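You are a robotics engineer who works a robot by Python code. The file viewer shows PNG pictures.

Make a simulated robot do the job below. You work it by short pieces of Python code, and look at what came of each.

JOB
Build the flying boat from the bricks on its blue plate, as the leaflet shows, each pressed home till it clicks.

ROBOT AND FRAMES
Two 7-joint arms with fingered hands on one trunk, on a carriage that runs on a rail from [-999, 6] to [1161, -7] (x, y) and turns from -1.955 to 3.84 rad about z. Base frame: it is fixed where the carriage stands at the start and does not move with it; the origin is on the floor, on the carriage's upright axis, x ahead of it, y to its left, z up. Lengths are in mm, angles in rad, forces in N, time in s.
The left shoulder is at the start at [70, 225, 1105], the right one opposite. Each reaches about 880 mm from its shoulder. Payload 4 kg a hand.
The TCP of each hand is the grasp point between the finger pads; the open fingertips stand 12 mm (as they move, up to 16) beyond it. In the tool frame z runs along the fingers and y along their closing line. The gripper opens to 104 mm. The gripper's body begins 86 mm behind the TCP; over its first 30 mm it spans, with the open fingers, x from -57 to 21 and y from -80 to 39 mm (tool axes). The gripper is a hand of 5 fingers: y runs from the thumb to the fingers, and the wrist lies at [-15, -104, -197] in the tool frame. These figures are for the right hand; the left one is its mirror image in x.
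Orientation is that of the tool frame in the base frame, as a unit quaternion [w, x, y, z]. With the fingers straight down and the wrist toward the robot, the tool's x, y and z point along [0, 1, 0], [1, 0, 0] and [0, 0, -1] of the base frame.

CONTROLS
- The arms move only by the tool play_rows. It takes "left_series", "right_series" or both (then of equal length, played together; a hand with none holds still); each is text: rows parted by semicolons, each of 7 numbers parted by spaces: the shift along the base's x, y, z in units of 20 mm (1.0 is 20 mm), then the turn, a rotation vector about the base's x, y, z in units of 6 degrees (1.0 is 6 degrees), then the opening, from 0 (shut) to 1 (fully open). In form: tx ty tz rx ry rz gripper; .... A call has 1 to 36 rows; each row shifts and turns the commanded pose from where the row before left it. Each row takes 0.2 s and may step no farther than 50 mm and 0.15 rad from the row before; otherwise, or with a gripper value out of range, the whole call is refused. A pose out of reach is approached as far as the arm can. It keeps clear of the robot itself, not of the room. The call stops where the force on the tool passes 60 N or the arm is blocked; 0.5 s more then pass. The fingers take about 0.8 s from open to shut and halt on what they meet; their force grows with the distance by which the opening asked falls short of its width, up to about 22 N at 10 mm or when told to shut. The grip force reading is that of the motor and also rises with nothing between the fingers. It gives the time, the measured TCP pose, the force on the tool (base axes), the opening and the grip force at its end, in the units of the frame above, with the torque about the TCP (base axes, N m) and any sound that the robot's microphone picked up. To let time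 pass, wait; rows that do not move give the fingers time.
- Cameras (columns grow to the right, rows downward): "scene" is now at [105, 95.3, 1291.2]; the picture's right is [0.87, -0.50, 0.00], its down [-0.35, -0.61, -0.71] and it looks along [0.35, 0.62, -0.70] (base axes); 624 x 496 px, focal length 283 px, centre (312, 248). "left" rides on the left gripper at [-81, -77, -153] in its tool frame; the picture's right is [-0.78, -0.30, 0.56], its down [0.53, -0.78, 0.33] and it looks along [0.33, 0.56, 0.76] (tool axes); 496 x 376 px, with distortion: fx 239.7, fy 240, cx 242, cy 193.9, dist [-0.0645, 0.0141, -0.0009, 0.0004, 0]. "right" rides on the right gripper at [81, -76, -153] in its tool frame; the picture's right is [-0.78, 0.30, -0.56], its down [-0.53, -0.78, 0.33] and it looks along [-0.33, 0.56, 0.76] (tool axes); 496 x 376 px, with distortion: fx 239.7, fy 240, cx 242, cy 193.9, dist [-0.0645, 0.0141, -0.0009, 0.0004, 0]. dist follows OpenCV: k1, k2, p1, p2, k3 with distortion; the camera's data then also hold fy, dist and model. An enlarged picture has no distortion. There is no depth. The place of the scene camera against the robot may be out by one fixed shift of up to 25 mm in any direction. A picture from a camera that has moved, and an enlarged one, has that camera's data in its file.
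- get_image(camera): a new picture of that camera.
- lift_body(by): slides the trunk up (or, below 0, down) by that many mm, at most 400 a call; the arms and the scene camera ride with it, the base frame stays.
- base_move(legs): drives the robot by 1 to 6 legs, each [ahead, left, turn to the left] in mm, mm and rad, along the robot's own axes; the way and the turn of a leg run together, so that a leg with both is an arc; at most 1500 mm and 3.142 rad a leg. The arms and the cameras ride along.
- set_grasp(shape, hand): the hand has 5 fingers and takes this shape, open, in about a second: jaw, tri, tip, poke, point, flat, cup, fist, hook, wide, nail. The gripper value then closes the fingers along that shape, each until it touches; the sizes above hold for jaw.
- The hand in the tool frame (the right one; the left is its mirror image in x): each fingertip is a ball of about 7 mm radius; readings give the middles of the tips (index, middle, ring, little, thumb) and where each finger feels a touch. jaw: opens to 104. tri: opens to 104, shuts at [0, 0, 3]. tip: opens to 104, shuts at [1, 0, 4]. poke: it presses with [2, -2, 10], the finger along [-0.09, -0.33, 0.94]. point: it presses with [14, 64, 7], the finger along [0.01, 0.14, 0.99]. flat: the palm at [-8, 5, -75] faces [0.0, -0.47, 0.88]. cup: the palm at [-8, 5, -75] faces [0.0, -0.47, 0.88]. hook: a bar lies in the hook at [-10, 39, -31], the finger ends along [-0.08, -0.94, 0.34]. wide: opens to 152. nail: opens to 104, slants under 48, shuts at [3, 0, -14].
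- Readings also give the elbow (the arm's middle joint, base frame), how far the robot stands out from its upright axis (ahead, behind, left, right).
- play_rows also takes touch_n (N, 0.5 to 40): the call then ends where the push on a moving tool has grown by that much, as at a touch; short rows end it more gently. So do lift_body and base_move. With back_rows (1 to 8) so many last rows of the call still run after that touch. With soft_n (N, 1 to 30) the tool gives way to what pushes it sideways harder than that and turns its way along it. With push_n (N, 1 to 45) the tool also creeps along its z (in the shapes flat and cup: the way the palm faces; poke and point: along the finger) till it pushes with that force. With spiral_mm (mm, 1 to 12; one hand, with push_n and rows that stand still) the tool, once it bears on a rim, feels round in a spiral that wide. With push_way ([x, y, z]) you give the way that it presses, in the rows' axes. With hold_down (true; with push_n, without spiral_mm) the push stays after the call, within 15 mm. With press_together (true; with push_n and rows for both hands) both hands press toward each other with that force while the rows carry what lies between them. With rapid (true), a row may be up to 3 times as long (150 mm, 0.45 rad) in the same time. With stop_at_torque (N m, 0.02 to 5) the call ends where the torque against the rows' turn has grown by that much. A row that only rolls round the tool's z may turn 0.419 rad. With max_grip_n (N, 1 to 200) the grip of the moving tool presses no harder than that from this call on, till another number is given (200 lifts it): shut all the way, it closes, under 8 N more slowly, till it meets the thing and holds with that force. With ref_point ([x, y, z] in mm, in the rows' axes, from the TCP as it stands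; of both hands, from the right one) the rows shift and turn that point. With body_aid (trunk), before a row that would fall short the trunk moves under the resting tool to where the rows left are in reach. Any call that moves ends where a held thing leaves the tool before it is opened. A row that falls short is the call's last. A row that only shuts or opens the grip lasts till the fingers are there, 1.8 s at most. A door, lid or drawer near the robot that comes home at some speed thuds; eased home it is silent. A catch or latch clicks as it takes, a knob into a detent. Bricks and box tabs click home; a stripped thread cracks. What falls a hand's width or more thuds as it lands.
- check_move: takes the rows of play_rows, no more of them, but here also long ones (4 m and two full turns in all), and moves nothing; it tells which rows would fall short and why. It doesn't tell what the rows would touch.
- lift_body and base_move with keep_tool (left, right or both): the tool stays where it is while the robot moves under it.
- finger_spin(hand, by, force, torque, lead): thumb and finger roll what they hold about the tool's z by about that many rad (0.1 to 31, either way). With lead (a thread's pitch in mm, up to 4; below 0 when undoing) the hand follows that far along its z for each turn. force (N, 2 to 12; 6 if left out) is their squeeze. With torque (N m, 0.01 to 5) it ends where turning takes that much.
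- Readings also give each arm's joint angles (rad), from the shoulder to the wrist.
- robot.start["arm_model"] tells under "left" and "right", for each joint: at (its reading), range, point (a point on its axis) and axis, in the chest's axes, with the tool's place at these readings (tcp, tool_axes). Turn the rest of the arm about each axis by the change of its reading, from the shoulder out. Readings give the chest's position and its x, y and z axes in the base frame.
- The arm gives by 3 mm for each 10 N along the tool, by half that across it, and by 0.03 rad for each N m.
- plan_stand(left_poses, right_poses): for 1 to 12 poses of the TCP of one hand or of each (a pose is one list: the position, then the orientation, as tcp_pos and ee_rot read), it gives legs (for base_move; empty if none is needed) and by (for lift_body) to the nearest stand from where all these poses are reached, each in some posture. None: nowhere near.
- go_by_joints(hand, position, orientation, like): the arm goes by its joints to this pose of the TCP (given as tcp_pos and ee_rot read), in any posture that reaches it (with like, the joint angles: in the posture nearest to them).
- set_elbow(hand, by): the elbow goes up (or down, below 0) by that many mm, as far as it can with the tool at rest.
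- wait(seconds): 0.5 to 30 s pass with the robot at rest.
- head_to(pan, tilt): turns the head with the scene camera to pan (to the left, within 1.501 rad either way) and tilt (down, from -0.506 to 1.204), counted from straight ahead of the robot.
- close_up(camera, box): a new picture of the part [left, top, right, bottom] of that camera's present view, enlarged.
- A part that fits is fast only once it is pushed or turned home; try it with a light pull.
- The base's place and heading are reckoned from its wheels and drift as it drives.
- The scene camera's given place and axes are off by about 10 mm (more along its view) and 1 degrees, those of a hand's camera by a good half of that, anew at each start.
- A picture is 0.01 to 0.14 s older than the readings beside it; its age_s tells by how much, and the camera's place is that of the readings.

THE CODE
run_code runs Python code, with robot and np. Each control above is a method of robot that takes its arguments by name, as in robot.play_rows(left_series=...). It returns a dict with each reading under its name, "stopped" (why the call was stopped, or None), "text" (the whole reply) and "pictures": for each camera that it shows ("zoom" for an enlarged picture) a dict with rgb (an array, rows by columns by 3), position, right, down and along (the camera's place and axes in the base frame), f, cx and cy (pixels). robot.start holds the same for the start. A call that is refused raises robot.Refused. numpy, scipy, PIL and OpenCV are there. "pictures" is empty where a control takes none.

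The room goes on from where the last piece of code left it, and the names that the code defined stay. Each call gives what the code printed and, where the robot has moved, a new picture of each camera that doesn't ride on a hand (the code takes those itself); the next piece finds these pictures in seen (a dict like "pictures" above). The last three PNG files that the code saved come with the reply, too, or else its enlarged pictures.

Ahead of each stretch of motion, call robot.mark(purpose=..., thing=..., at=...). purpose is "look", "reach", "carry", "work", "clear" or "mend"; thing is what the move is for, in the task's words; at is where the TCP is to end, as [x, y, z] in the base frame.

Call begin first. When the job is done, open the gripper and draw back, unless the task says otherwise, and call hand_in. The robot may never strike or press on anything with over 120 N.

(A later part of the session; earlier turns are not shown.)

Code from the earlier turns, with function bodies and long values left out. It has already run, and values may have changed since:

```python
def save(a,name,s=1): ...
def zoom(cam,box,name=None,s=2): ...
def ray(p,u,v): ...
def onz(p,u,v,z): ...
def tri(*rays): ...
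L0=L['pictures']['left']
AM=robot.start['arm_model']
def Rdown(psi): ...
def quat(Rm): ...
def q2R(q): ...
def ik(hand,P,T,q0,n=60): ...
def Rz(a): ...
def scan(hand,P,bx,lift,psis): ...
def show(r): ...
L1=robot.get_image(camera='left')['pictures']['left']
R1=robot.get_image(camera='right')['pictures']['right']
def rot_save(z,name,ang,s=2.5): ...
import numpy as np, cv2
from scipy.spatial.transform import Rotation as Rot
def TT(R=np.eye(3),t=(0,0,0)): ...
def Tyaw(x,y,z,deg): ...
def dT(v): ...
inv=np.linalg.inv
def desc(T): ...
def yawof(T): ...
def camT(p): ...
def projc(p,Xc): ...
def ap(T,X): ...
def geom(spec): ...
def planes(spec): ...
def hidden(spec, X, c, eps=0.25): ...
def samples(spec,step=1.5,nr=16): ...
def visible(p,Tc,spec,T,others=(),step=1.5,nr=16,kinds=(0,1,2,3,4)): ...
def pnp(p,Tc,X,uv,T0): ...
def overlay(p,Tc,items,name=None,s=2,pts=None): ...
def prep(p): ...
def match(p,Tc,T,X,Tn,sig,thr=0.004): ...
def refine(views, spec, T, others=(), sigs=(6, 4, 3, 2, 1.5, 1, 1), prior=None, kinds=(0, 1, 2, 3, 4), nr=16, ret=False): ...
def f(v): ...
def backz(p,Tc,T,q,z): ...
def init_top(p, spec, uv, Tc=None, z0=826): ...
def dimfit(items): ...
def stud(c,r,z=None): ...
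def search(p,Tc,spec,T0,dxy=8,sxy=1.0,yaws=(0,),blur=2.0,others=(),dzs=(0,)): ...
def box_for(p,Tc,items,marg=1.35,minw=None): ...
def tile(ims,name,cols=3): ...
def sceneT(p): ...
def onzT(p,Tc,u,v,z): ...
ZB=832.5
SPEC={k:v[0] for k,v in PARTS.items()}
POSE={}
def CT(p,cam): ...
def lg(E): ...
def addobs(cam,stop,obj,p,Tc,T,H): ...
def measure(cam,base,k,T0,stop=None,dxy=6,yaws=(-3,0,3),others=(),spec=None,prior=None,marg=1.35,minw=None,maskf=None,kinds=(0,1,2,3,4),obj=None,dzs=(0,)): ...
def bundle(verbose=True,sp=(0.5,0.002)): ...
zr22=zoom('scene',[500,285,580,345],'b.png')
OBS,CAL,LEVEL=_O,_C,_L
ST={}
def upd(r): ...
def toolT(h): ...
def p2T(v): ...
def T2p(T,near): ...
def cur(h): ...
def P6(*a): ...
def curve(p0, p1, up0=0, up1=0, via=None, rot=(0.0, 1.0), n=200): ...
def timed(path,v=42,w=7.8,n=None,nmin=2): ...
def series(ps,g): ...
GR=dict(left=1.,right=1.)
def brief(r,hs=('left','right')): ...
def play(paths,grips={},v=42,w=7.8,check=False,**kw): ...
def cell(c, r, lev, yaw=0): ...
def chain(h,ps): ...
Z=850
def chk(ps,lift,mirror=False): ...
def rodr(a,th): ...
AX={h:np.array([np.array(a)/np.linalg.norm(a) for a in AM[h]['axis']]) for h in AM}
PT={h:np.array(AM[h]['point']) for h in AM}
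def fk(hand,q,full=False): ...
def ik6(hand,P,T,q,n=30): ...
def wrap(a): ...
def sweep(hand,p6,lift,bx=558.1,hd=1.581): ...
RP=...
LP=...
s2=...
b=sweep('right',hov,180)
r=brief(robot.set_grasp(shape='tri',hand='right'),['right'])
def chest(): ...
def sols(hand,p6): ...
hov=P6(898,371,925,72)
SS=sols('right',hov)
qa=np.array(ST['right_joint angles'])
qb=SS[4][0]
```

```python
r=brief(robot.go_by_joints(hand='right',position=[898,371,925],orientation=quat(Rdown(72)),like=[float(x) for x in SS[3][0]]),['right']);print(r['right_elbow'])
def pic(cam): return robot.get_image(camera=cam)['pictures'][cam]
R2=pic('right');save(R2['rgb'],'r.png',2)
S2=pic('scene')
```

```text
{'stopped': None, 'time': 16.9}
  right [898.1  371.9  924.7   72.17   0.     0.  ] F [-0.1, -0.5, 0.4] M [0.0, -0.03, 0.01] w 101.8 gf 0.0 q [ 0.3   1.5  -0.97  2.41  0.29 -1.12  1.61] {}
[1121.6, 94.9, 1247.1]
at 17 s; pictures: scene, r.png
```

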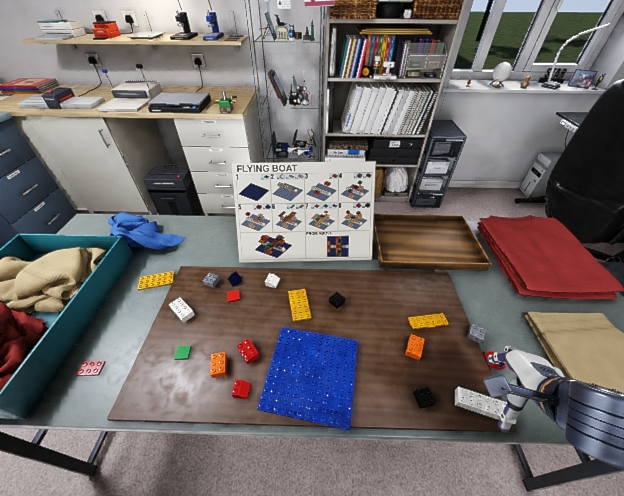

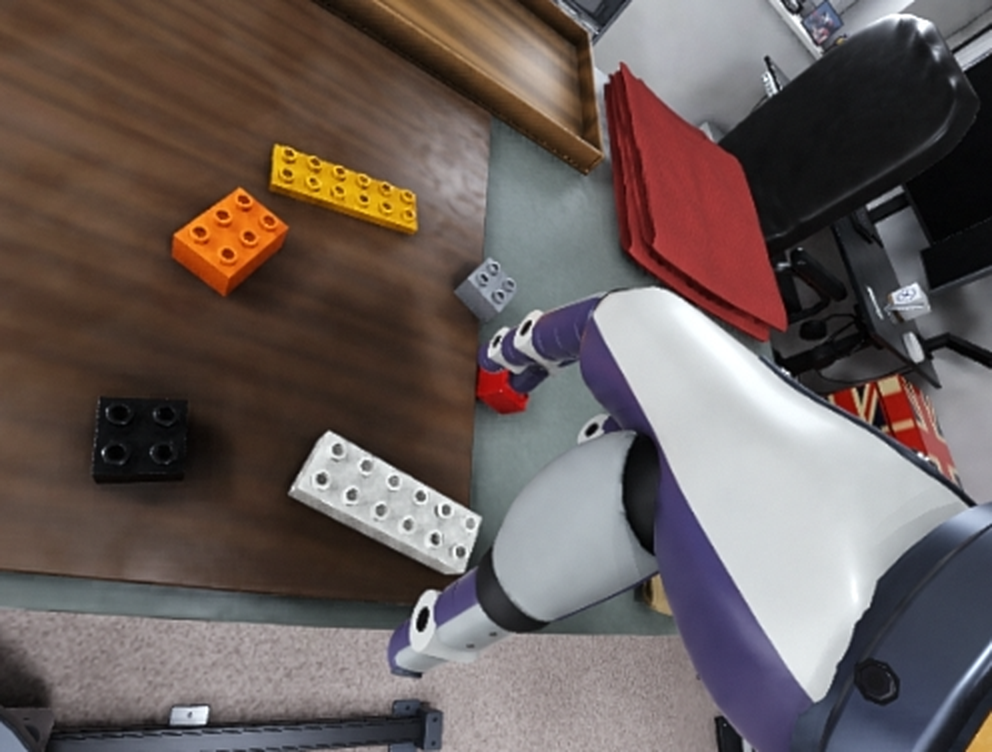

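```python
ims=[]
for k in['w26','blkA','orR','y26','gyR']:
    T,sc,z=measure('right',R2,k,POSE[k],stop=1,dxy=6);print('R',k,desc(T),round(sc,2),T[:3,3]-POSE[k][:3,3]);ims.append(overlay(z,CT(z,'right'),[(SPEC[k],T)],s=1))
tile(ims,'a.png')
for k in['BP','w24','y26','orR','r23','y36M','y36L','rp','wsl']:
    T,sc,z=measure('scene',S2,k,POSE[k],stop=1,dxy=0 if k=='BP' else 4,kinds=(0,2,3,4) if k=='BP' else (0,1,2,3,4));print('S',k,desc(T),round(sc,2),T[:3,3]-POSE[k][:3,3])
bundle(2)
for k in ['BP','w26','w24']:print(k,desc(POSE[k]))
zl=zoom('scene',[268,168,376,232],'b.png')
```

```text
R w26 xyz 898.41 371.66 834.35 yaw -17.88 up(-0.13,0.00)deg 0.74 [0.15 0.19 0.4 ]
R blkA xyz 783.37 381.23 833.45 yaw 12.89 up(-0.25,0.12)deg 0.58 [ 0.16  0.32 -0.5 ]
R orR xyz 790.76 494.35 833.62 yaw 66.05 up(-0.11,-0.06)deg 0.77 [ 0.22  0.46 -0.33]
R y26 xyz 844.06 568.97 833.74 yaw 8.95 up(-0.11,0.05)deg 0.76 [ 0.33  0.43 -0.2 ]
R gyR xyz 951.24 533.17 833.51 yaw -31.83 up(0.04,-0.27)deg 0.76 [ 0.59  0.97 -0.43]
S BP xyz 544.94 430.13 834.97 yaw -9.76 up(-0.06,0.08)deg 0.72 [-0.15 -0.63  1.01]
S w24 xyz 199.34 583.07 835.66 yaw -41.17 up(0.08,0.13)deg 0.75 [ 0.92 -1.3   1.7 ]
S y26 xyz 843.72 568.49 833.74 yaw 8.92 up(-0.00,-0.27)deg 0.76 [-0.01 -0.04 -0.21]
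S orR xyz 790.15 493.34 834.61 yaw 66.11 up(0.04,-0.13)deg 0.76 [-0.4  -0.55  0.66]
S r23 xyz 394.42 473.92 834.83 yaw -51.94 up(-0.18,-0.19)deg 0.71 [ 0.2  -0.55  0.87]
S y36M xyz 507.86 610.59 835.51 yaw -77.85 up(-0.13,0.17)deg 0.76 [ 0.13 -1.27  1.58]
S y36L xyz 76.75 696.18 821.25 yaw 15.71 up(0.12,-0.08)deg 0.73 [-0.49  0.53 -0.64]
S rp xyz 33.65 434.07 820.03 yaw 3.94 up(0.11,0.12)deg 0.77 [-1.42  0.63 -1.86]
S wsl xyz 426.30 687.42 835.07 yaw -15.42 up(-0.22,-0.29)deg 0.74 [ 0.29 -0.81  1.12]
left [-0.67  6.09  1.02] [ 0.09 -0.1   0.06] +- [2.26 2.23 2.22] [0.15 0.14 0.15]
right [5.6  0.08 1.86] [ 0.18 -0.39  0.45] +- [2.34 2.12 2.22] [0.12 0.11 0.13]
scene [ -6.87 -12.01   0.74] [-1.01 -0.43 -0.61] +- [2.14 2.3  2.13] [0.09 0.13 0.13]
zb 834.02+-2.45 zt 821.78
big res []
('left', 0) [-0.01  0.12  0.02] [ 0.03 -0.01  0.  ]
('right', 0) [ 0.15 -0.    0.06] [ 0.01 -0.01  0.02]
('right', 1) [-0.04  0.01 -0.02] [ 0.01 -0.04  0.02]
('scene', 0) [-0.11  0.08 -0.05] [-0.02  0.   -0.01]
('scene', 1) [ 0.09 -0.1   0.05] [-0.01 -0.01 -0.  ]
BP xyz 545.08 430.64 834.04 yaw -9.69 up(-0.01,0.01)deg
w26 xyz 898.25 371.55 834.03 yaw -17.87 up(-0.01,-0.00)deg
w24 xyz 198.43 584.06 834.03 yaw -41.19 up(0.00,0.00)deg
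at 17 s; pictures: a.png, b.png
```

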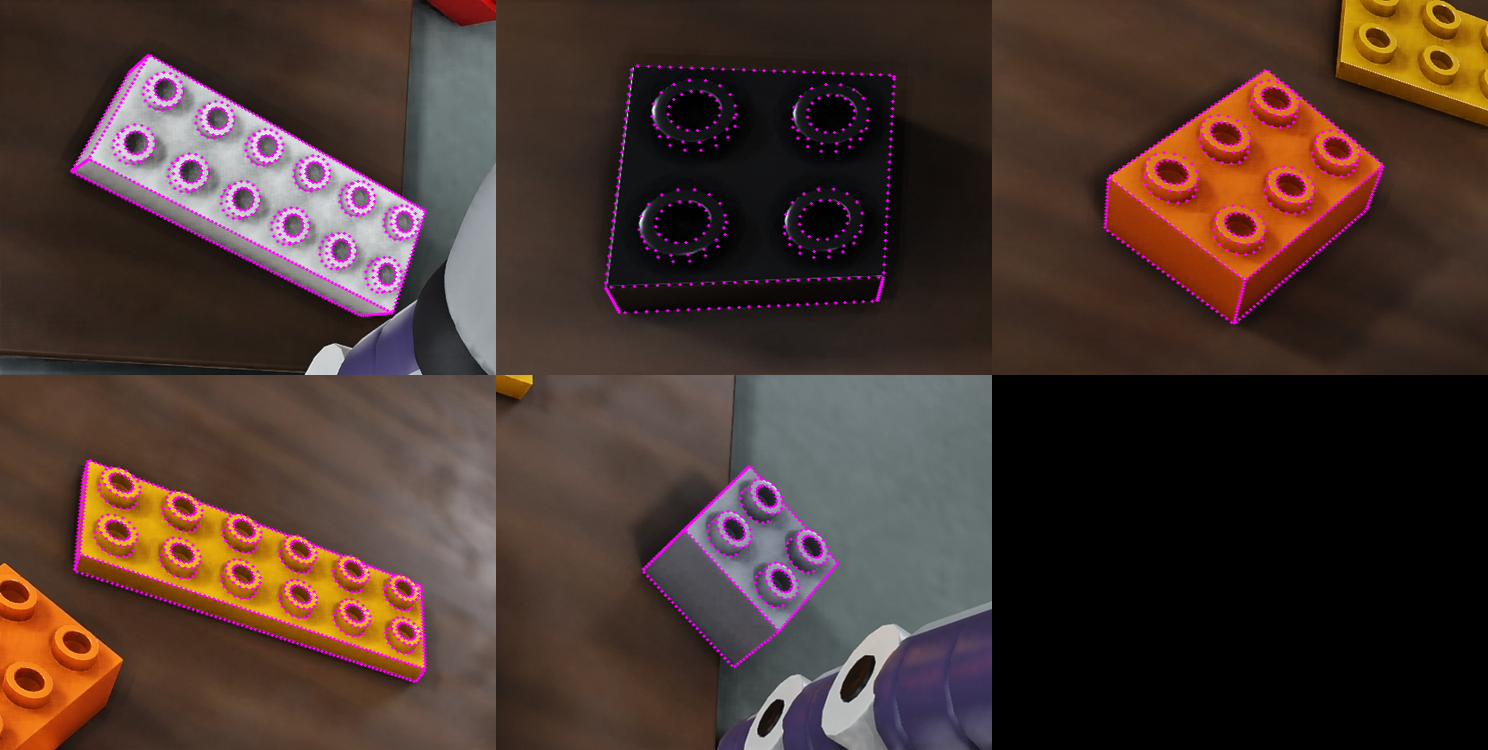

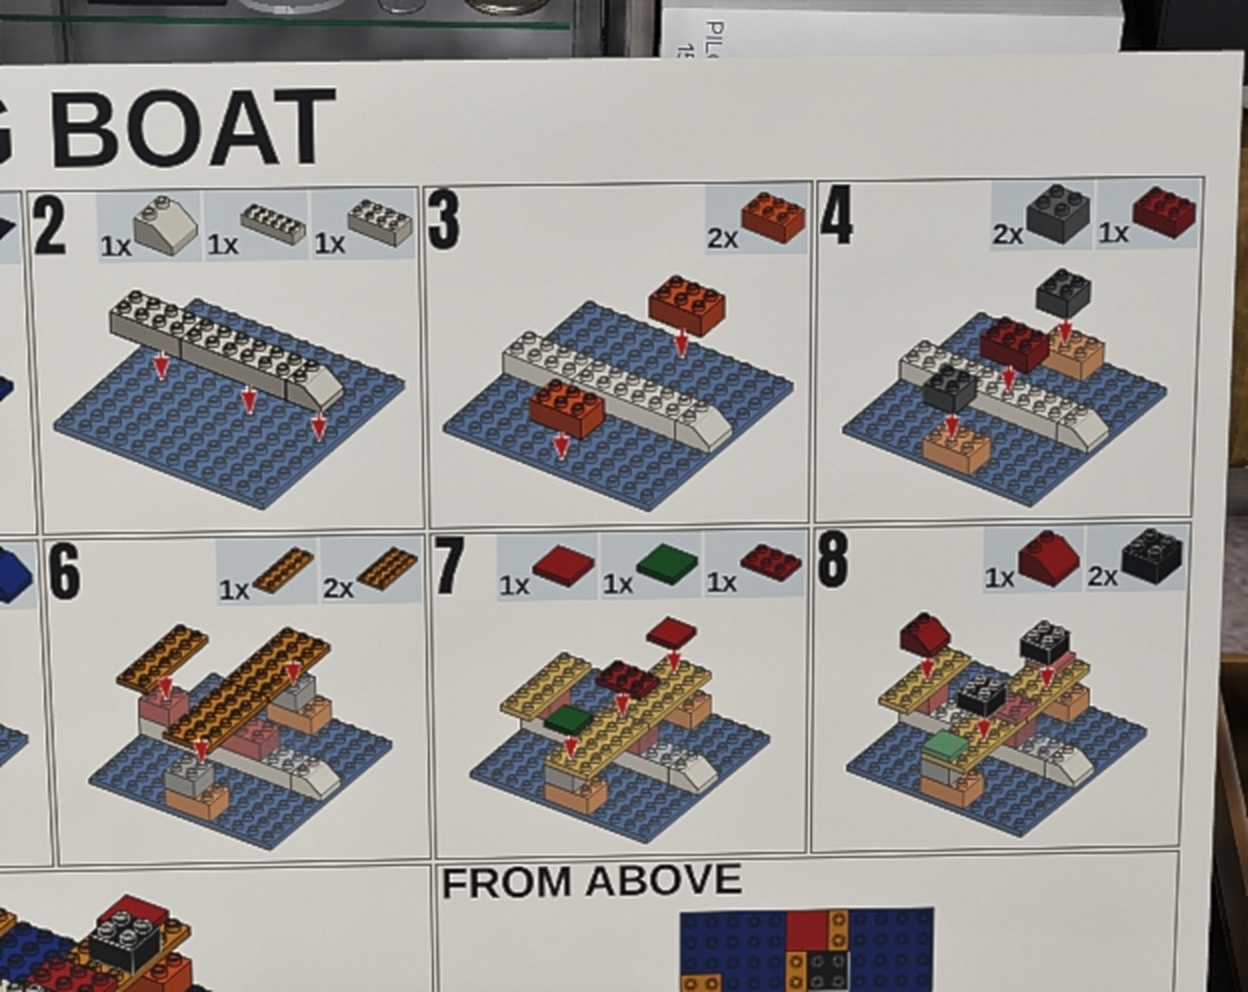

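```python
def tipsview(h,base,idx,name=None,w=50):
    Tc=CT(base,h);ims=[]
    for i in idx:
        P=ap(toolT(h),[ST[h+'_fingertips'][i]]);u,v=projc(base,ap(inv(Tc),P))[0]
        z=zoom(h,[max(u-w*.83,0),min(v-w*.63,376-w*1.26),u+w*.83,min(v+w*.63,376)]);Xc=ap(inv(CT(z,h)),P)[0];n=Xc/np.linalg.norm(Xc);a=np.cross(n,[0,0,1.]);a/=np.linalg.norm(a);b=np.cross(n,a)
        im=cv2.resize(z['rgb'],None,fx=1.5,fy=1.5,interpolation=cv2.INTER_CUBIC)
        for t in np.linspace(0,6.28,40):
            q=projc(z,(Xc+7*(np.cos(t)*a+np.sin(t)*b))[None])[0]*1.5;cv2.circle(im,(int(q[0]),int(q[1])),1,(0,255,0),-1)
        for ax,col in zip(np.eye(3),[(255,0,0),(0,255,0),(0,128,255)]):
            q=projc(z,ap(inv(CT(z,h)),[P[0],P[0]+3*toolT(h)[:3,:3]@ax]))*1.5;cv2.line(im,tuple(q[0].astype(int).tolist()),tuple(q[1].astype(int).tolist()),col,1)
        ims.append(im)
    tile(ims,name or 'a.png',2)
tipsview('right',R2,[0,4],'a.png')
z5=zoom('scene',[236,200,310,236],'b.png')
```

```text
at 17 s; pictures: a.png, b.png
```

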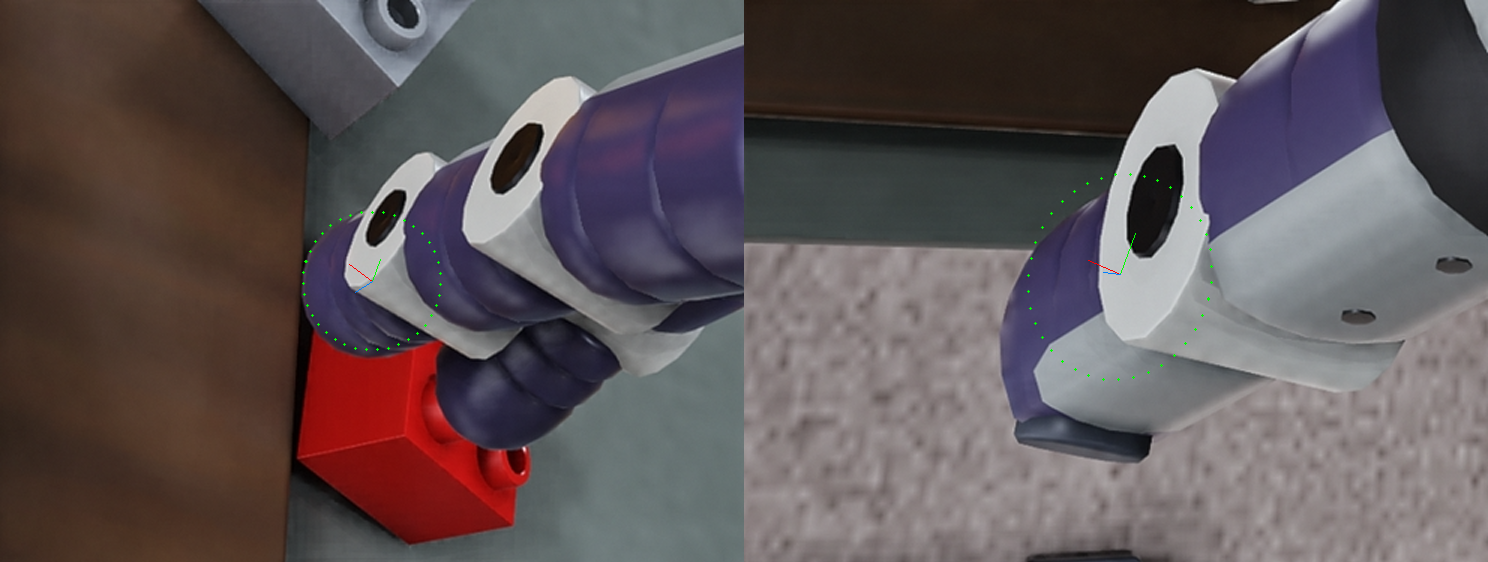

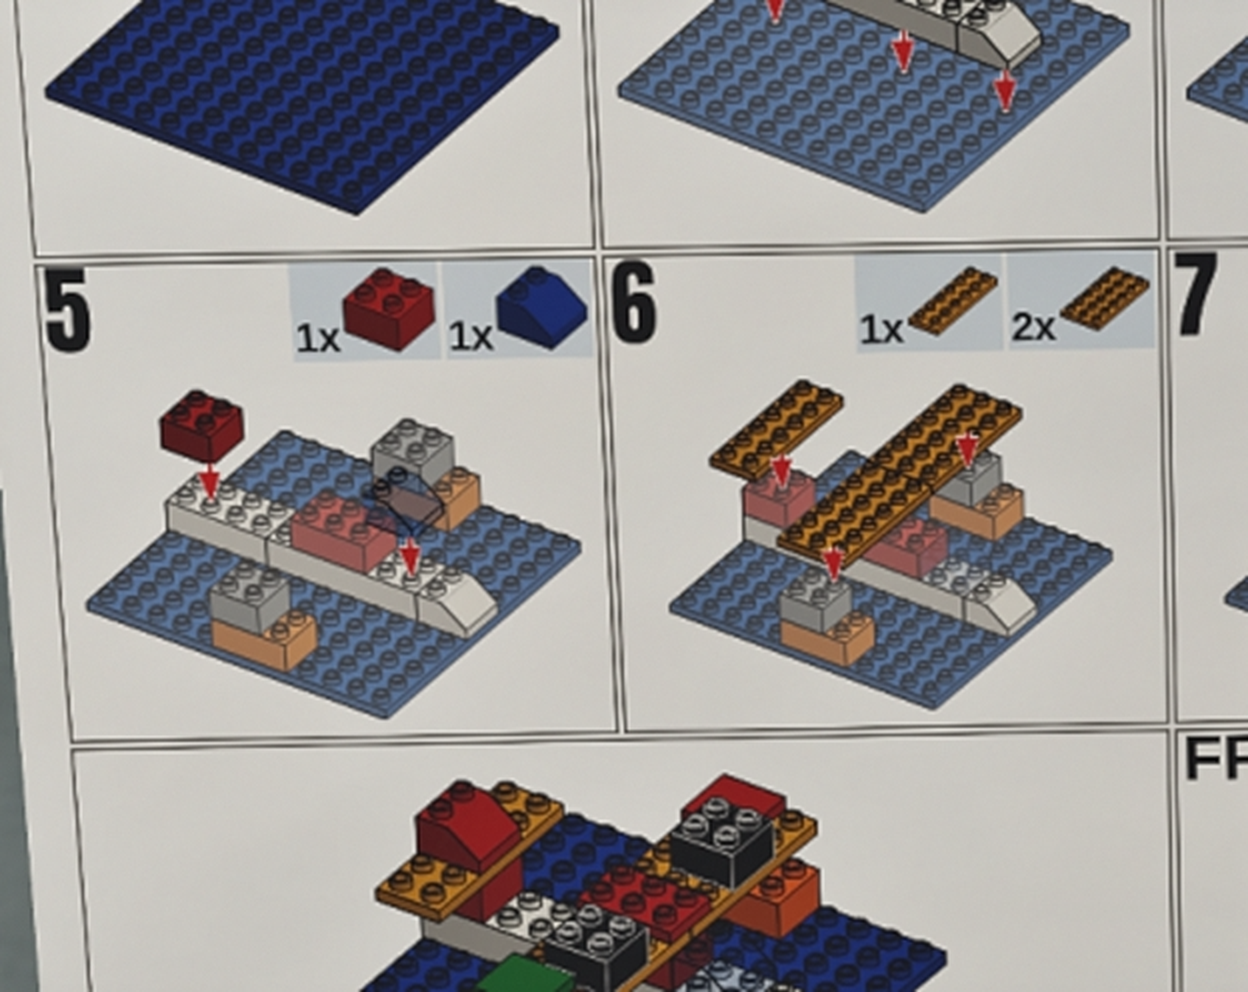

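```python
T=POSE['w26'];tg=P6(T[0,3],T[1,3],ZB+19.5,yawof(T)+90)
robot.mark(purpose='reach',thing='white 2x6 brick',at=[float(x) for x in tg[:3]])
r=play({'right':curve(cur('right'),tg)},{'right':(0.48,0,0.7)},v=25);print(r['right_fingertips'],tg)
R3=pic('right');z=zoom('right',[130,150,330,340],'a.png')
```

```text
{'stopped': None, 'time': 18.6, "right joints allow a turn about the tool's z of": [1.745, -0.698]}
  right [898.4 371.2 851.9  71.7   0.    0. ] F [-0.6, 0.8, -0.2] M [-0.01, -0.02, 0.02] w 47.5 gf 0.0 q [ 0.14  1.34 -0.96  2.25  0.11 -1.08  1.63] {}
[[9.3, 31.5, 4.2], [-8.2, 32.5, 4.4], [-25.4, -7.3, -55.8], [-36.2, -7.1, -62.8], [0.2, -29.5, 3.2]] [898.25 371.55 853.52  72.13   0.     0.  ]
at 19 s; pictures: scene, a.png
```

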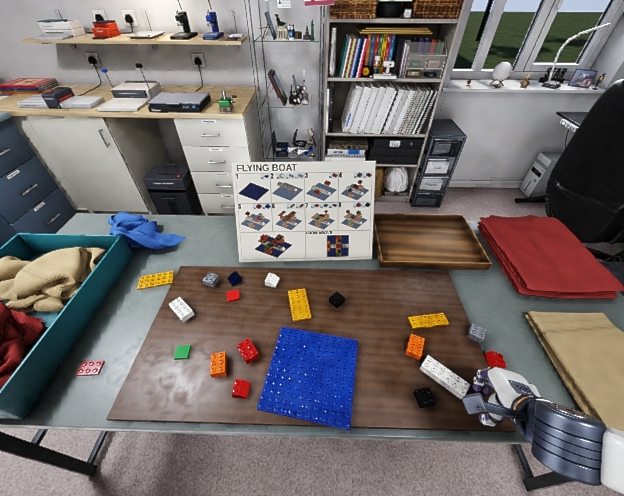

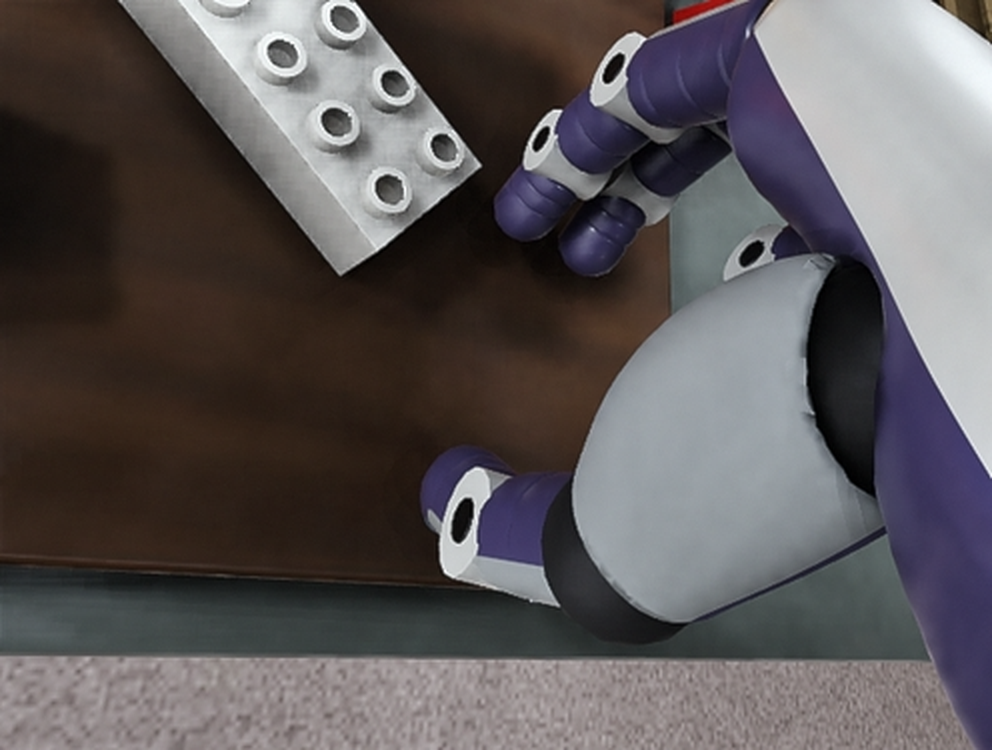

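```python
print(r['text'])
S3=seen['scene']
print(series(timed(curve(P6(898.1,371.9,924.7,72.17),tg),25,7.8),0.5))
z=zoom('scene',[395,325,535,435],'a.png');save(R3['rgb'],'r.png',2)
c=onzT(S3,CT(S3,'scene'),445,372,ZB+19)
T,sc,z=measure('scene',S3,'w26',Tyaw(c[0],c[1],ZB,-45),dxy=10,yaws=np.arange(-20,21,2));print(desc(T),sc);Tnew=T
for k in['blkA','orR','y26','gyR']:
    T,sc,z=measure('scene',S3,k,POSE[k],dxy=4);print('S',k,desc(T),round(sc,2),T[:3,3]-POSE[k][:3,3])
```

```text
time: 18.6
left_tcp_pos: [139.5, 367.4, 1313.9]
left_ee_rot: [0.0, -0.005, 1.0, 0.0]
left_force: [0.2, 0.2, -0.1]
left_torque: [0.02, 0.01, 0.01]
left_width: 103.8
left_finger_force: 0.0
left_shape: jaw
left_fingertips: [[-6.7, 58.1, 3.2], [10.7, 58.8, 4.7], [28.3, 60.0, 0.4], [42.4, 56.9, -18.7], [0.3, -60.1, 1.8]]
left_joint angles: [0.983, 1.689, -0.211, 2.089, 1.731, -1.625, 0.49]
left_elbow: [-2.7, 43.5, 1320.9]
right_tcp_pos: [898.4, 371.2, 851.9]
right_ee_rot: [0.0, 0.159, 0.987, 0.0]
right_force: [-0.6, 0.8, -0.2]
right_torque: [-0.01, -0.02, 0.02]
right_width: 47.5
right_finger_force: 0.0
right_shape: tri
right_fingertips: [[9.3, 31.5, 4.2], [-8.2, 32.5, 4.4], [-25.4, -7.3, -55.8], [-36.2, -7.1, -62.8], [0.2, -29.5, 3.2]]
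right_joint angles: [0.138, 1.342, -0.955, 2.25, 0.106, -1.08, 1.632]
right_elbow: [1110.7, 95.3, 1190.2]
right joints allow a turn about the tool's z of: [1.745, -0.698]
trunk travel left (down, up): [-780.0, 160.0]
robot x, y, heading: [558.1, -1.1, 1.581]
stands out: [451.0, 228.0, 1779.0, 825.0]
chest position: [558.5, -4.0, 1282.2]
chest axes: [[-0.0102, 0.9999, -0.0001], [-0.9999, -0.0102, 0.0001], [0.0001, 0.0001, 1.0]]
head pan, tilt: [-0.002, 0.752]
0.0009 -0.0020 -0.4138 0.0000 0.0000 -0.0008 0.5000; 0.0017 -0.0041 -0.8277 0.0000 0.0000 -0.0016 0.5000; 0.0022 -0.0053 -1.0760 0.0000 0.0000 -0.0021 0.5000; 0.0017 -0.0041 -0.8277 0.0000 0.0000 -0.0016 0.5000; 0.0009 -0.0020 -0.4138 0.0000 0.0000 -0.0008 0.5000
xyz 836.60 424.71 835.58 yaw -41.01 up(-0.06,-0.33)deg 0.7451766130125609
S blkA xyz 783.55 381.12 833.06 yaw 13.00 up(-0.56,-0.16)deg 0.61 [ 0.42  0.2  -0.96]
S orR xyz 790.19 493.48 834.67 yaw 66.12 up(-0.02,-0.16)deg 0.76 [-0.27 -0.44  0.65]
S y26 xyz 843.58 568.57 834.02 yaw 9.02 up(0.05,-0.27)deg 0.76 [-0.06 -0.05  0.01]
S gyR xyz 950.92 532.57 833.45 yaw -32.03 up(-0.11,-0.17)deg 0.75 [ 0.35  0.19 -0.57]
at 19 s; pictures: a.png, r.png
```

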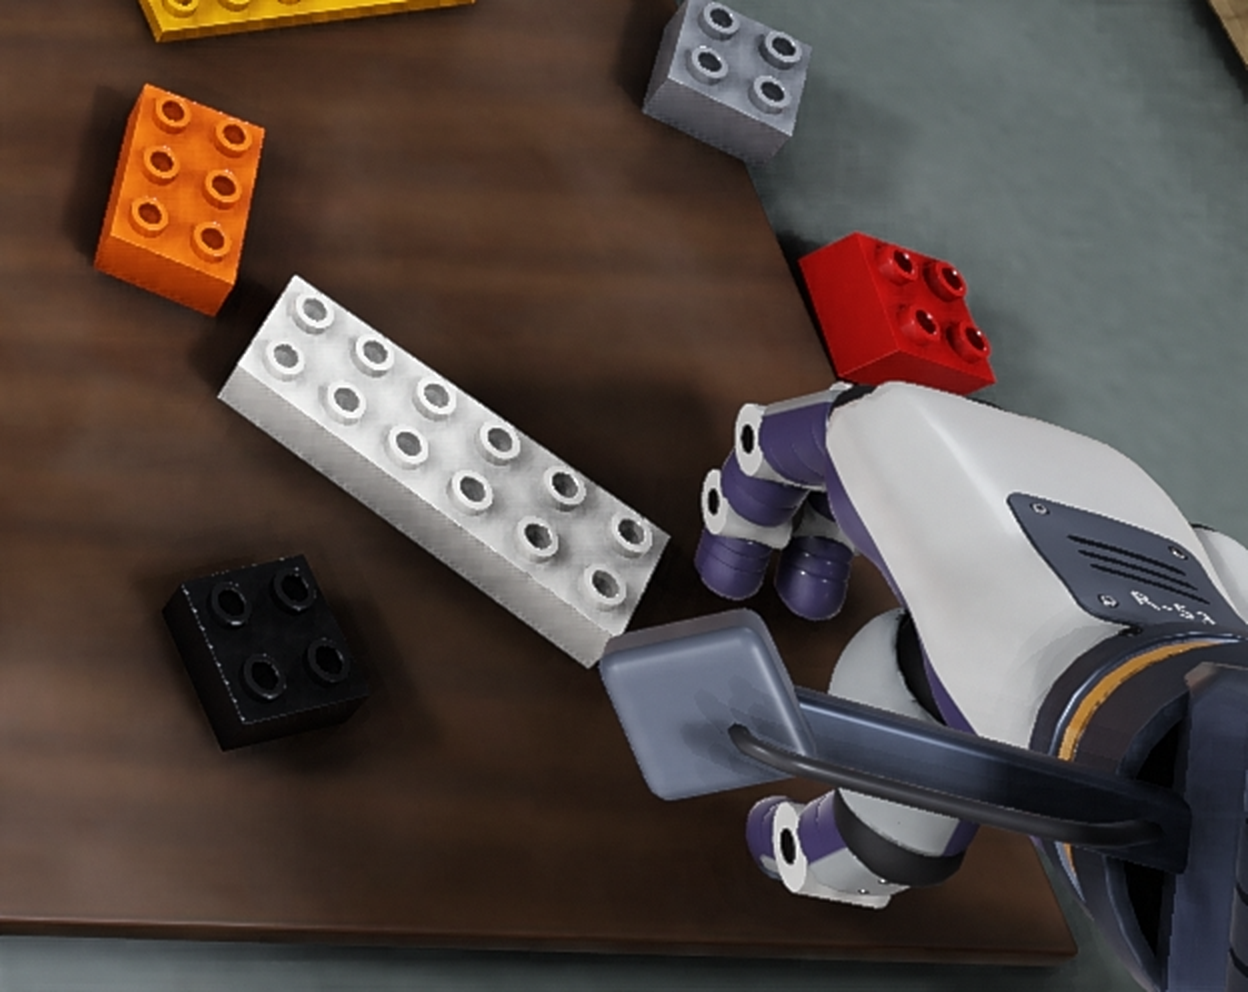

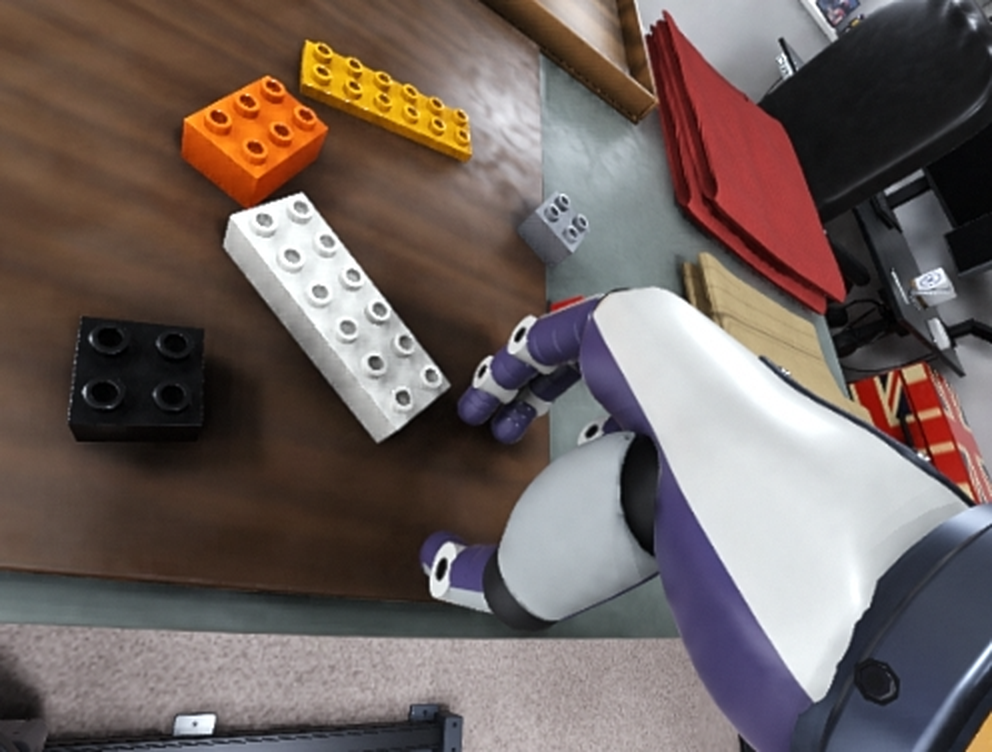

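```python
for o in OBS:
    if o['obj']=='w26':o['obj']='w26_old'
POSE['w26_old']=POSE['w26'];POSE['w26']=Tnew
T,sc,z=measure('right',R3,'w26',Tnew,stop=2,dxy=4);print(desc(T),sc)
for k in['blkA','orR','y26']:
    T2,sc,z=measure('right',R3,k,POSE[k],stop=2,dxy=3);print(k,T2[:3,3]-POSE[k][:3,3],sc)
bundle();T=POSE['w26'];print(desc(T))
def slow_end(path,d=25,k=2.5):
    return path
tg=P6(T[0,3],T[1,3],ZB+16.8,yawof(T)+90)
def join(*ps): return np.vstack(ps)
def timed(path,v=42,w=7.8,n=None,nmin=2,slow=(12,22)):
    # slow: (mm a row, over the last so many mm)
    d=np.diff(path,axis=0);L=np.linalg.norm(d[:,:3],axis=1);rem=np.cumsum(L[::-1])[::-1]
    vv=np.minimum(v,slow[0]+np.maximum(rem-slow[1],0)*0.7)
    c=np.maximum(L/vv,np.linalg.norm(d[:,3:],axis=1)/w)+1e-9;s=np.r_[0,np.cumsum(c)]
    def prof(n):
        k=np.arange(n);return np.minimum(1,np.minimum((k+1)/2.6,(n-k)/1.8))
    if n is None:
        n=nmin
        while prof(n).sum()<s[-1]:n+=1
    q=np.r_[0,np.cumsum(prof(n))];q=q/q[-1]*s[-1]
    return np.column_stack([np.interp(q,s,path[:,i]) for i in range(6)])
pa=curve(cur('right'),tg,up0=60,up1=75,rot=(0.15,0.75));print(timed(pa,30))
robot.mark(purpose='mend',thing='white 2x6 brick',at=[float(x) for x in tg[:3]])
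r=play({'right':pa},{'right':0.52},v=30);print(r['right_fingertips'],tg,r['chest position'])
R4=pic('right');z=zoom('right',[130,150,330,340],'a.png')
```

```text
xyz 838.87 425.61 833.03 yaw -41.15 up(-0.29,-0.23)deg 0.7633037384041255
blkA [ 1.49  0.43 -1.52] 0.6180596345409552
orR [ 1.5   0.76 -1.56] 0.7497665263056518
y26 [ 1.62  0.46 -1.3 ] 0.7502728435336824
left [-0.    6.88  0.43] [ 0.08 -0.1   0.05] +- [2.24 2.2  2.18] [0.15 0.14 0.15]
right [5.62 1.02 1.16] [ 0.19 -0.43  0.44] +- [2.32 2.05 2.19] [0.11 0.1  0.13]
scene [ -6.44 -11.14   0.01] [-1.01 -0.44 -0.63] +- [2.11 2.25 2.07] [0.09 0.13 0.12]
zb 833.76+-2.45 zt 821.55
big res []
xyz 837.85 424.32 833.77 yaw -41.08 up(-0.00,-0.01)deg
[[898.4  371.2  851.9   71.7    0.     0.  ]
 [897.72 371.8  862.59  71.7    0.     0.  ]
 [891.88 376.92 882.45  71.18   0.     0.  ]
 [879.17 388.06 897.66  64.45   0.     0.  ]
 [867.63 398.19 901.9   57.19   0.     0.  ]
 [853.18 410.87 897.29  50.     0.     0.  ]
 [842.02 420.66 879.99  48.92   0.     0.  ]
 [839.09 423.23 867.83  48.92   0.     0.  ]
 [837.99 424.19 856.76  48.92   0.     0.  ]
 [837.85 424.32 850.56  48.92   0.     0.  ]]
{'stopped': None, 'time': 20.9, "right joints allow a turn about the tool's z of": [0.524, -1.396]}
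  right [838.8  424.   852.5   49.25   0.18  -0.19] F [0.7, -0.5, -0.8] M [0.0, 0.0, -0.01] w 54.2 gf 0.0 q [ 0.32  0.92 -0.94  2.13  0.13 -1.62  1.72] {}
[[8.6, 33.4, 4.0], [-8.8, 34.0, 3.8], [-25.7, -6.8, -55.3], [-36.3, -8.5, -62.7], [0.4, -35.2, 3.5]] [837.85 424.32 850.56  48.92   0.     0.  ] [559.2, -2.9, 1285.0]
at 21 s; pictures: scene, a.png
```

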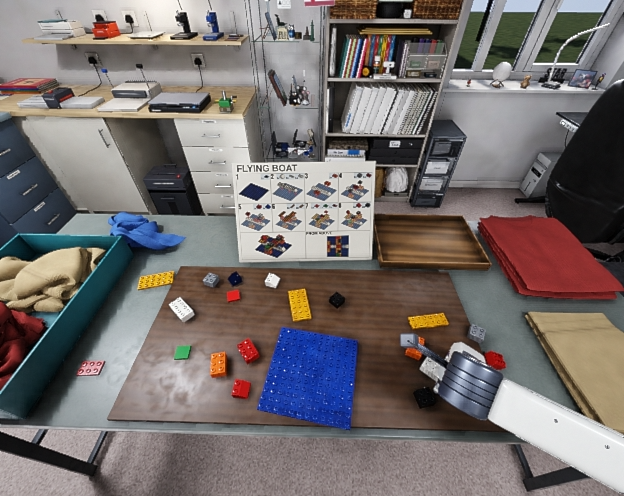

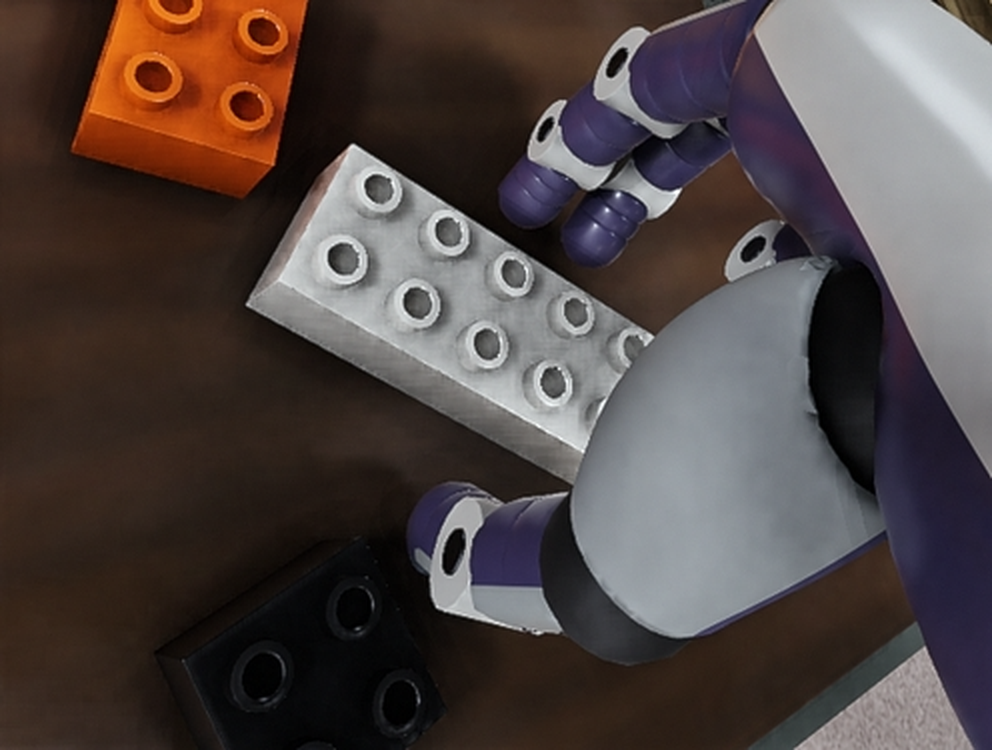

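```python
def handmask(z):
    # 0 on the hand's purple pads; the grey parts are cut by polygons in the plain picture
    return None
MOUNT={}
def mount(h):
    return MOUNT[h]@dT(CAL[h])
MOUNT['right']=inv(toolT('right'))@camT(R4);print(MOUNT['right'])
MOUNT['left']=inv(TT(q2R([0.0,-0.005,1.0,0.0]),[139.8,367.8,1134.7]))@camT(L1);print(MOUNT['left'])
print(inv(TT(q2R([0.0,0.708,0.707,0.0]),[374.5,416.0,1133.9]))@camT(L0))
print(inv(TT(q2R([0.0,-0.005,1.0,0.0]),[487.4,442.2,1055.6]))@camT(R1))
for k in['w26','blkA','orR']:
    T2,sc,z=measure('right',R4,k,POSE[k],stop=3,dxy=3);print(k,desc(T2),T2[:3,3]-POSE[k][:3,3],sc)
    print('  tool',T2p(POSE[k]@inv(T2)@toolT('right'),50))
st=bundle(2,sp=(1.0,.003))
```

```text
[[  -0.78   -0.53   -0.33   81.87]
 [   0.3    -0.78    0.56  -76.26]
 [  -0.55    0.33    0.76 -152.28]
 [   0.      0.      0.      1.  ]]
[[  -0.78    0.53    0.33  -81.54]
 [  -0.3    -0.78    0.56  -76.62]
 [   0.56    0.33    0.76 -153.7 ]
 [   0.      0.      0.      1.  ]]
[[  -0.78    0.53    0.33  -81.71]
 [  -0.3    -0.78    0.56  -75.38]
 [   0.56    0.33    0.76 -154.2 ]
 [   0.      0.      0.      1.  ]]
[[  -0.78   -0.53   -0.33   81.57]
 [   0.3    -0.78    0.56  -76.99]
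 [  -0.56    0.33    0.76 -153.6 ]
 [   0.      0.      0.      1.  ]]
w26 xyz 837.06 426.87 833.29 yaw -41.05 up(-0.09,-0.10)deg [-0.78  2.55 -0.47] 0.5539323611092384
  tool [839.61 421.48 852.98  49.22   0.08  -0.1 ]
blkA xyz 782.86 382.30 833.44 yaw 13.15 up(-0.20,-0.01)deg [-0.73  2.41 -0.3 ] 0.5305614072524201
  tool [839.71 421.43 852.61  49.09   0.17   0.01]
orR xyz 790.09 495.39 833.29 yaw 66.22 up(0.08,-0.11)deg [-0.79  2.47 -0.47] 0.7575412725655963
  tool [839.43 421.47 853.16  49.14   0.07  -0.26]
left [0.73 4.   1.07] [ 0.09 -0.07  0.07] +- [2.1  2.17 2.26] [0.18 0.18 0.19]
right [7.33 0.26 2.76] [ 0.15 -0.4   0.46] +- [2.   1.78 2.17] [0.13 0.12 0.15]
scene [ -4.67 -12.41   1.6 ] [-1.   -0.41 -0.59] +- [1.85 2.34 2.17] [0.13 0.17 0.16]
zb 833.67+-2.49 zt 821.47
big res []
('left', 0) [0.06 0.33 0.09] [ 0.05 -0.02  0.01]
('right', 0) [0.36 0.26 0.65] [0.02 0.01 0.03]
('right', 1) [ 0.06 -0.25  0.76] [ 0.02 -0.04  0.04]
('right', 2) [-0.46 -0.79 -0.88] [ 0.03 -0.1   0.  ]
('right', 3) [ 0.63  0.81 -0.31] [-0.04 -0.    0.02]
('scene', 0) [-0.14  0.11 -0.07] [-0.02  0.   -0.01]
('scene', 1) [ 0.11 -0.2   0.08] [-0.03 -0.01 -0.01]
at 21 s; pictures: 160_zoom.png, 161_zoom.png, 162_zoom.png
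```

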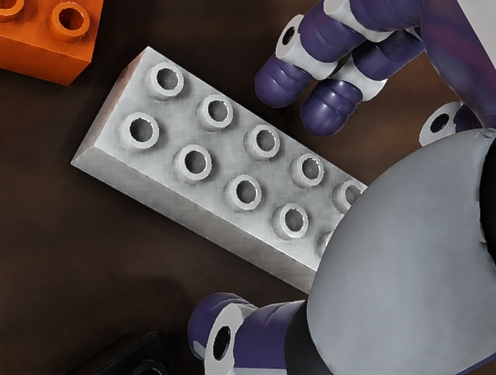

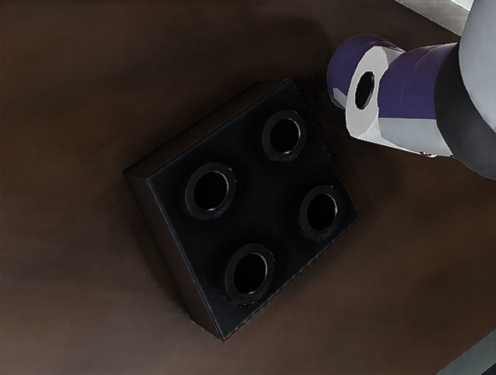

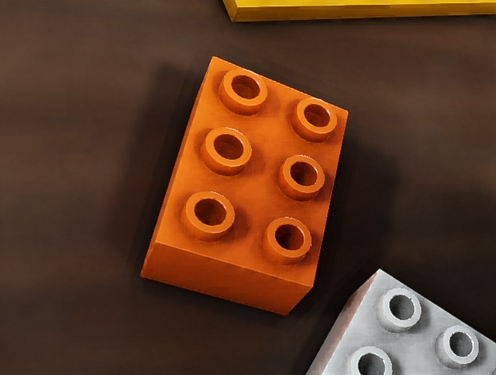

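```python
def rel(h,steps,**kw):
    # steps: list of (dx,dy,dz,grip) or (dx,dy,dz,rx,ry,rz in degrees,grip)
    rows=[]
    for s in steps:
        s=list(s)
        if len(s)==4:s=s[:3]+[0,0,0]+s[3:]
        rows.append(' '.join('%.4f'%x for x in [s[0]/20,s[1]/20,s[2]/20,s[3]/6,s[4]/6,s[5]/6,s[6]]));GR[h]=s[6]
    return brief(robot.play_rows(**{h+'_series':'; '.join(rows)},**kw),[h])
robot.mark(purpose='reach',thing='white 2x6 brick',at=[838,424,850])
r=rel('right',[(-1,1.5,-2.5,0.42),(0,0,0,0.0)]);print(r['right_fingertips'],r['text'][-400:])
R5=pic('right');z=zoom('right',[130,150,330,340],'a.png')
def inhand(h,base,k,Tguess,**kw):
    T,sc,z=measure(h,base,k,Tguess,**kw);Tt=camT(z)@inv(MOUNT[h]);return inv(Tt)@T,T,sc,z
Gh,T,sc,z=inhand('right',R5,'w26',POSE['w26'],dxy=4,prior=[9,9,4,.1,.1,.2]);print(desc(T),sc);print(Gh)
overlay(z,CT(z,'right'),[(SPEC['w26'],T)],'b.png')
```

```text
{'stopped': None, 'time': 22.5, "right joints allow a turn about the tool's z of": [0.524, -1.396]}
  right [837.   426.1  851.5   49.25   0.32  -0.12] F [0.2, 1.6, 3.3] M [-0.07, -0.02, 0.0] w 15.0 gf 12.1 q [ 0.32  0.91 -0.94  2.12  0.13 -1.61  1.72] {}
[[10.2, 15.0, 5.1], [-8.7, 15.1, 5.5], [-25.7, -6.8, -55.3], [-37.4, -8.3, -61.9], [-0.3, -23.0, 4.2]] .614, 1.716]
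right_elbow: [1042.4, 154.6, 1076.8]
right joints allow a turn about the tool's z of: [0.524, -1.396]
trunk travel left (down, up): [-780.0, 160.0]
robot x, y, heading: [558.1, -1.1, 1.581]
stands out: [469.0, 228.0, 1779.0, 825.0]
chest position: [559.1, -3.2, 1285.0]
chest axes: [[-0.0102, 0.9999, 0.0003], [-0.9999, -0.0102, 0.0], [0.0, -0.0003, 1.0]]
head pan, tilt: [-0.002, 0.752]
xyz 835.74 422.60 834.08 yaw -40.21 up(-0.08,0.13)deg 0.46273943844684473
[[-1.    0.01  0.   -0.09]
 [ 0.01  1.    0.01 -4.16]
 [-0.    0.01 -1.   18.81]
 [ 0.    0.    0.    1.  ]]
at 23 s; pictures: scene, a.png, b.png
```

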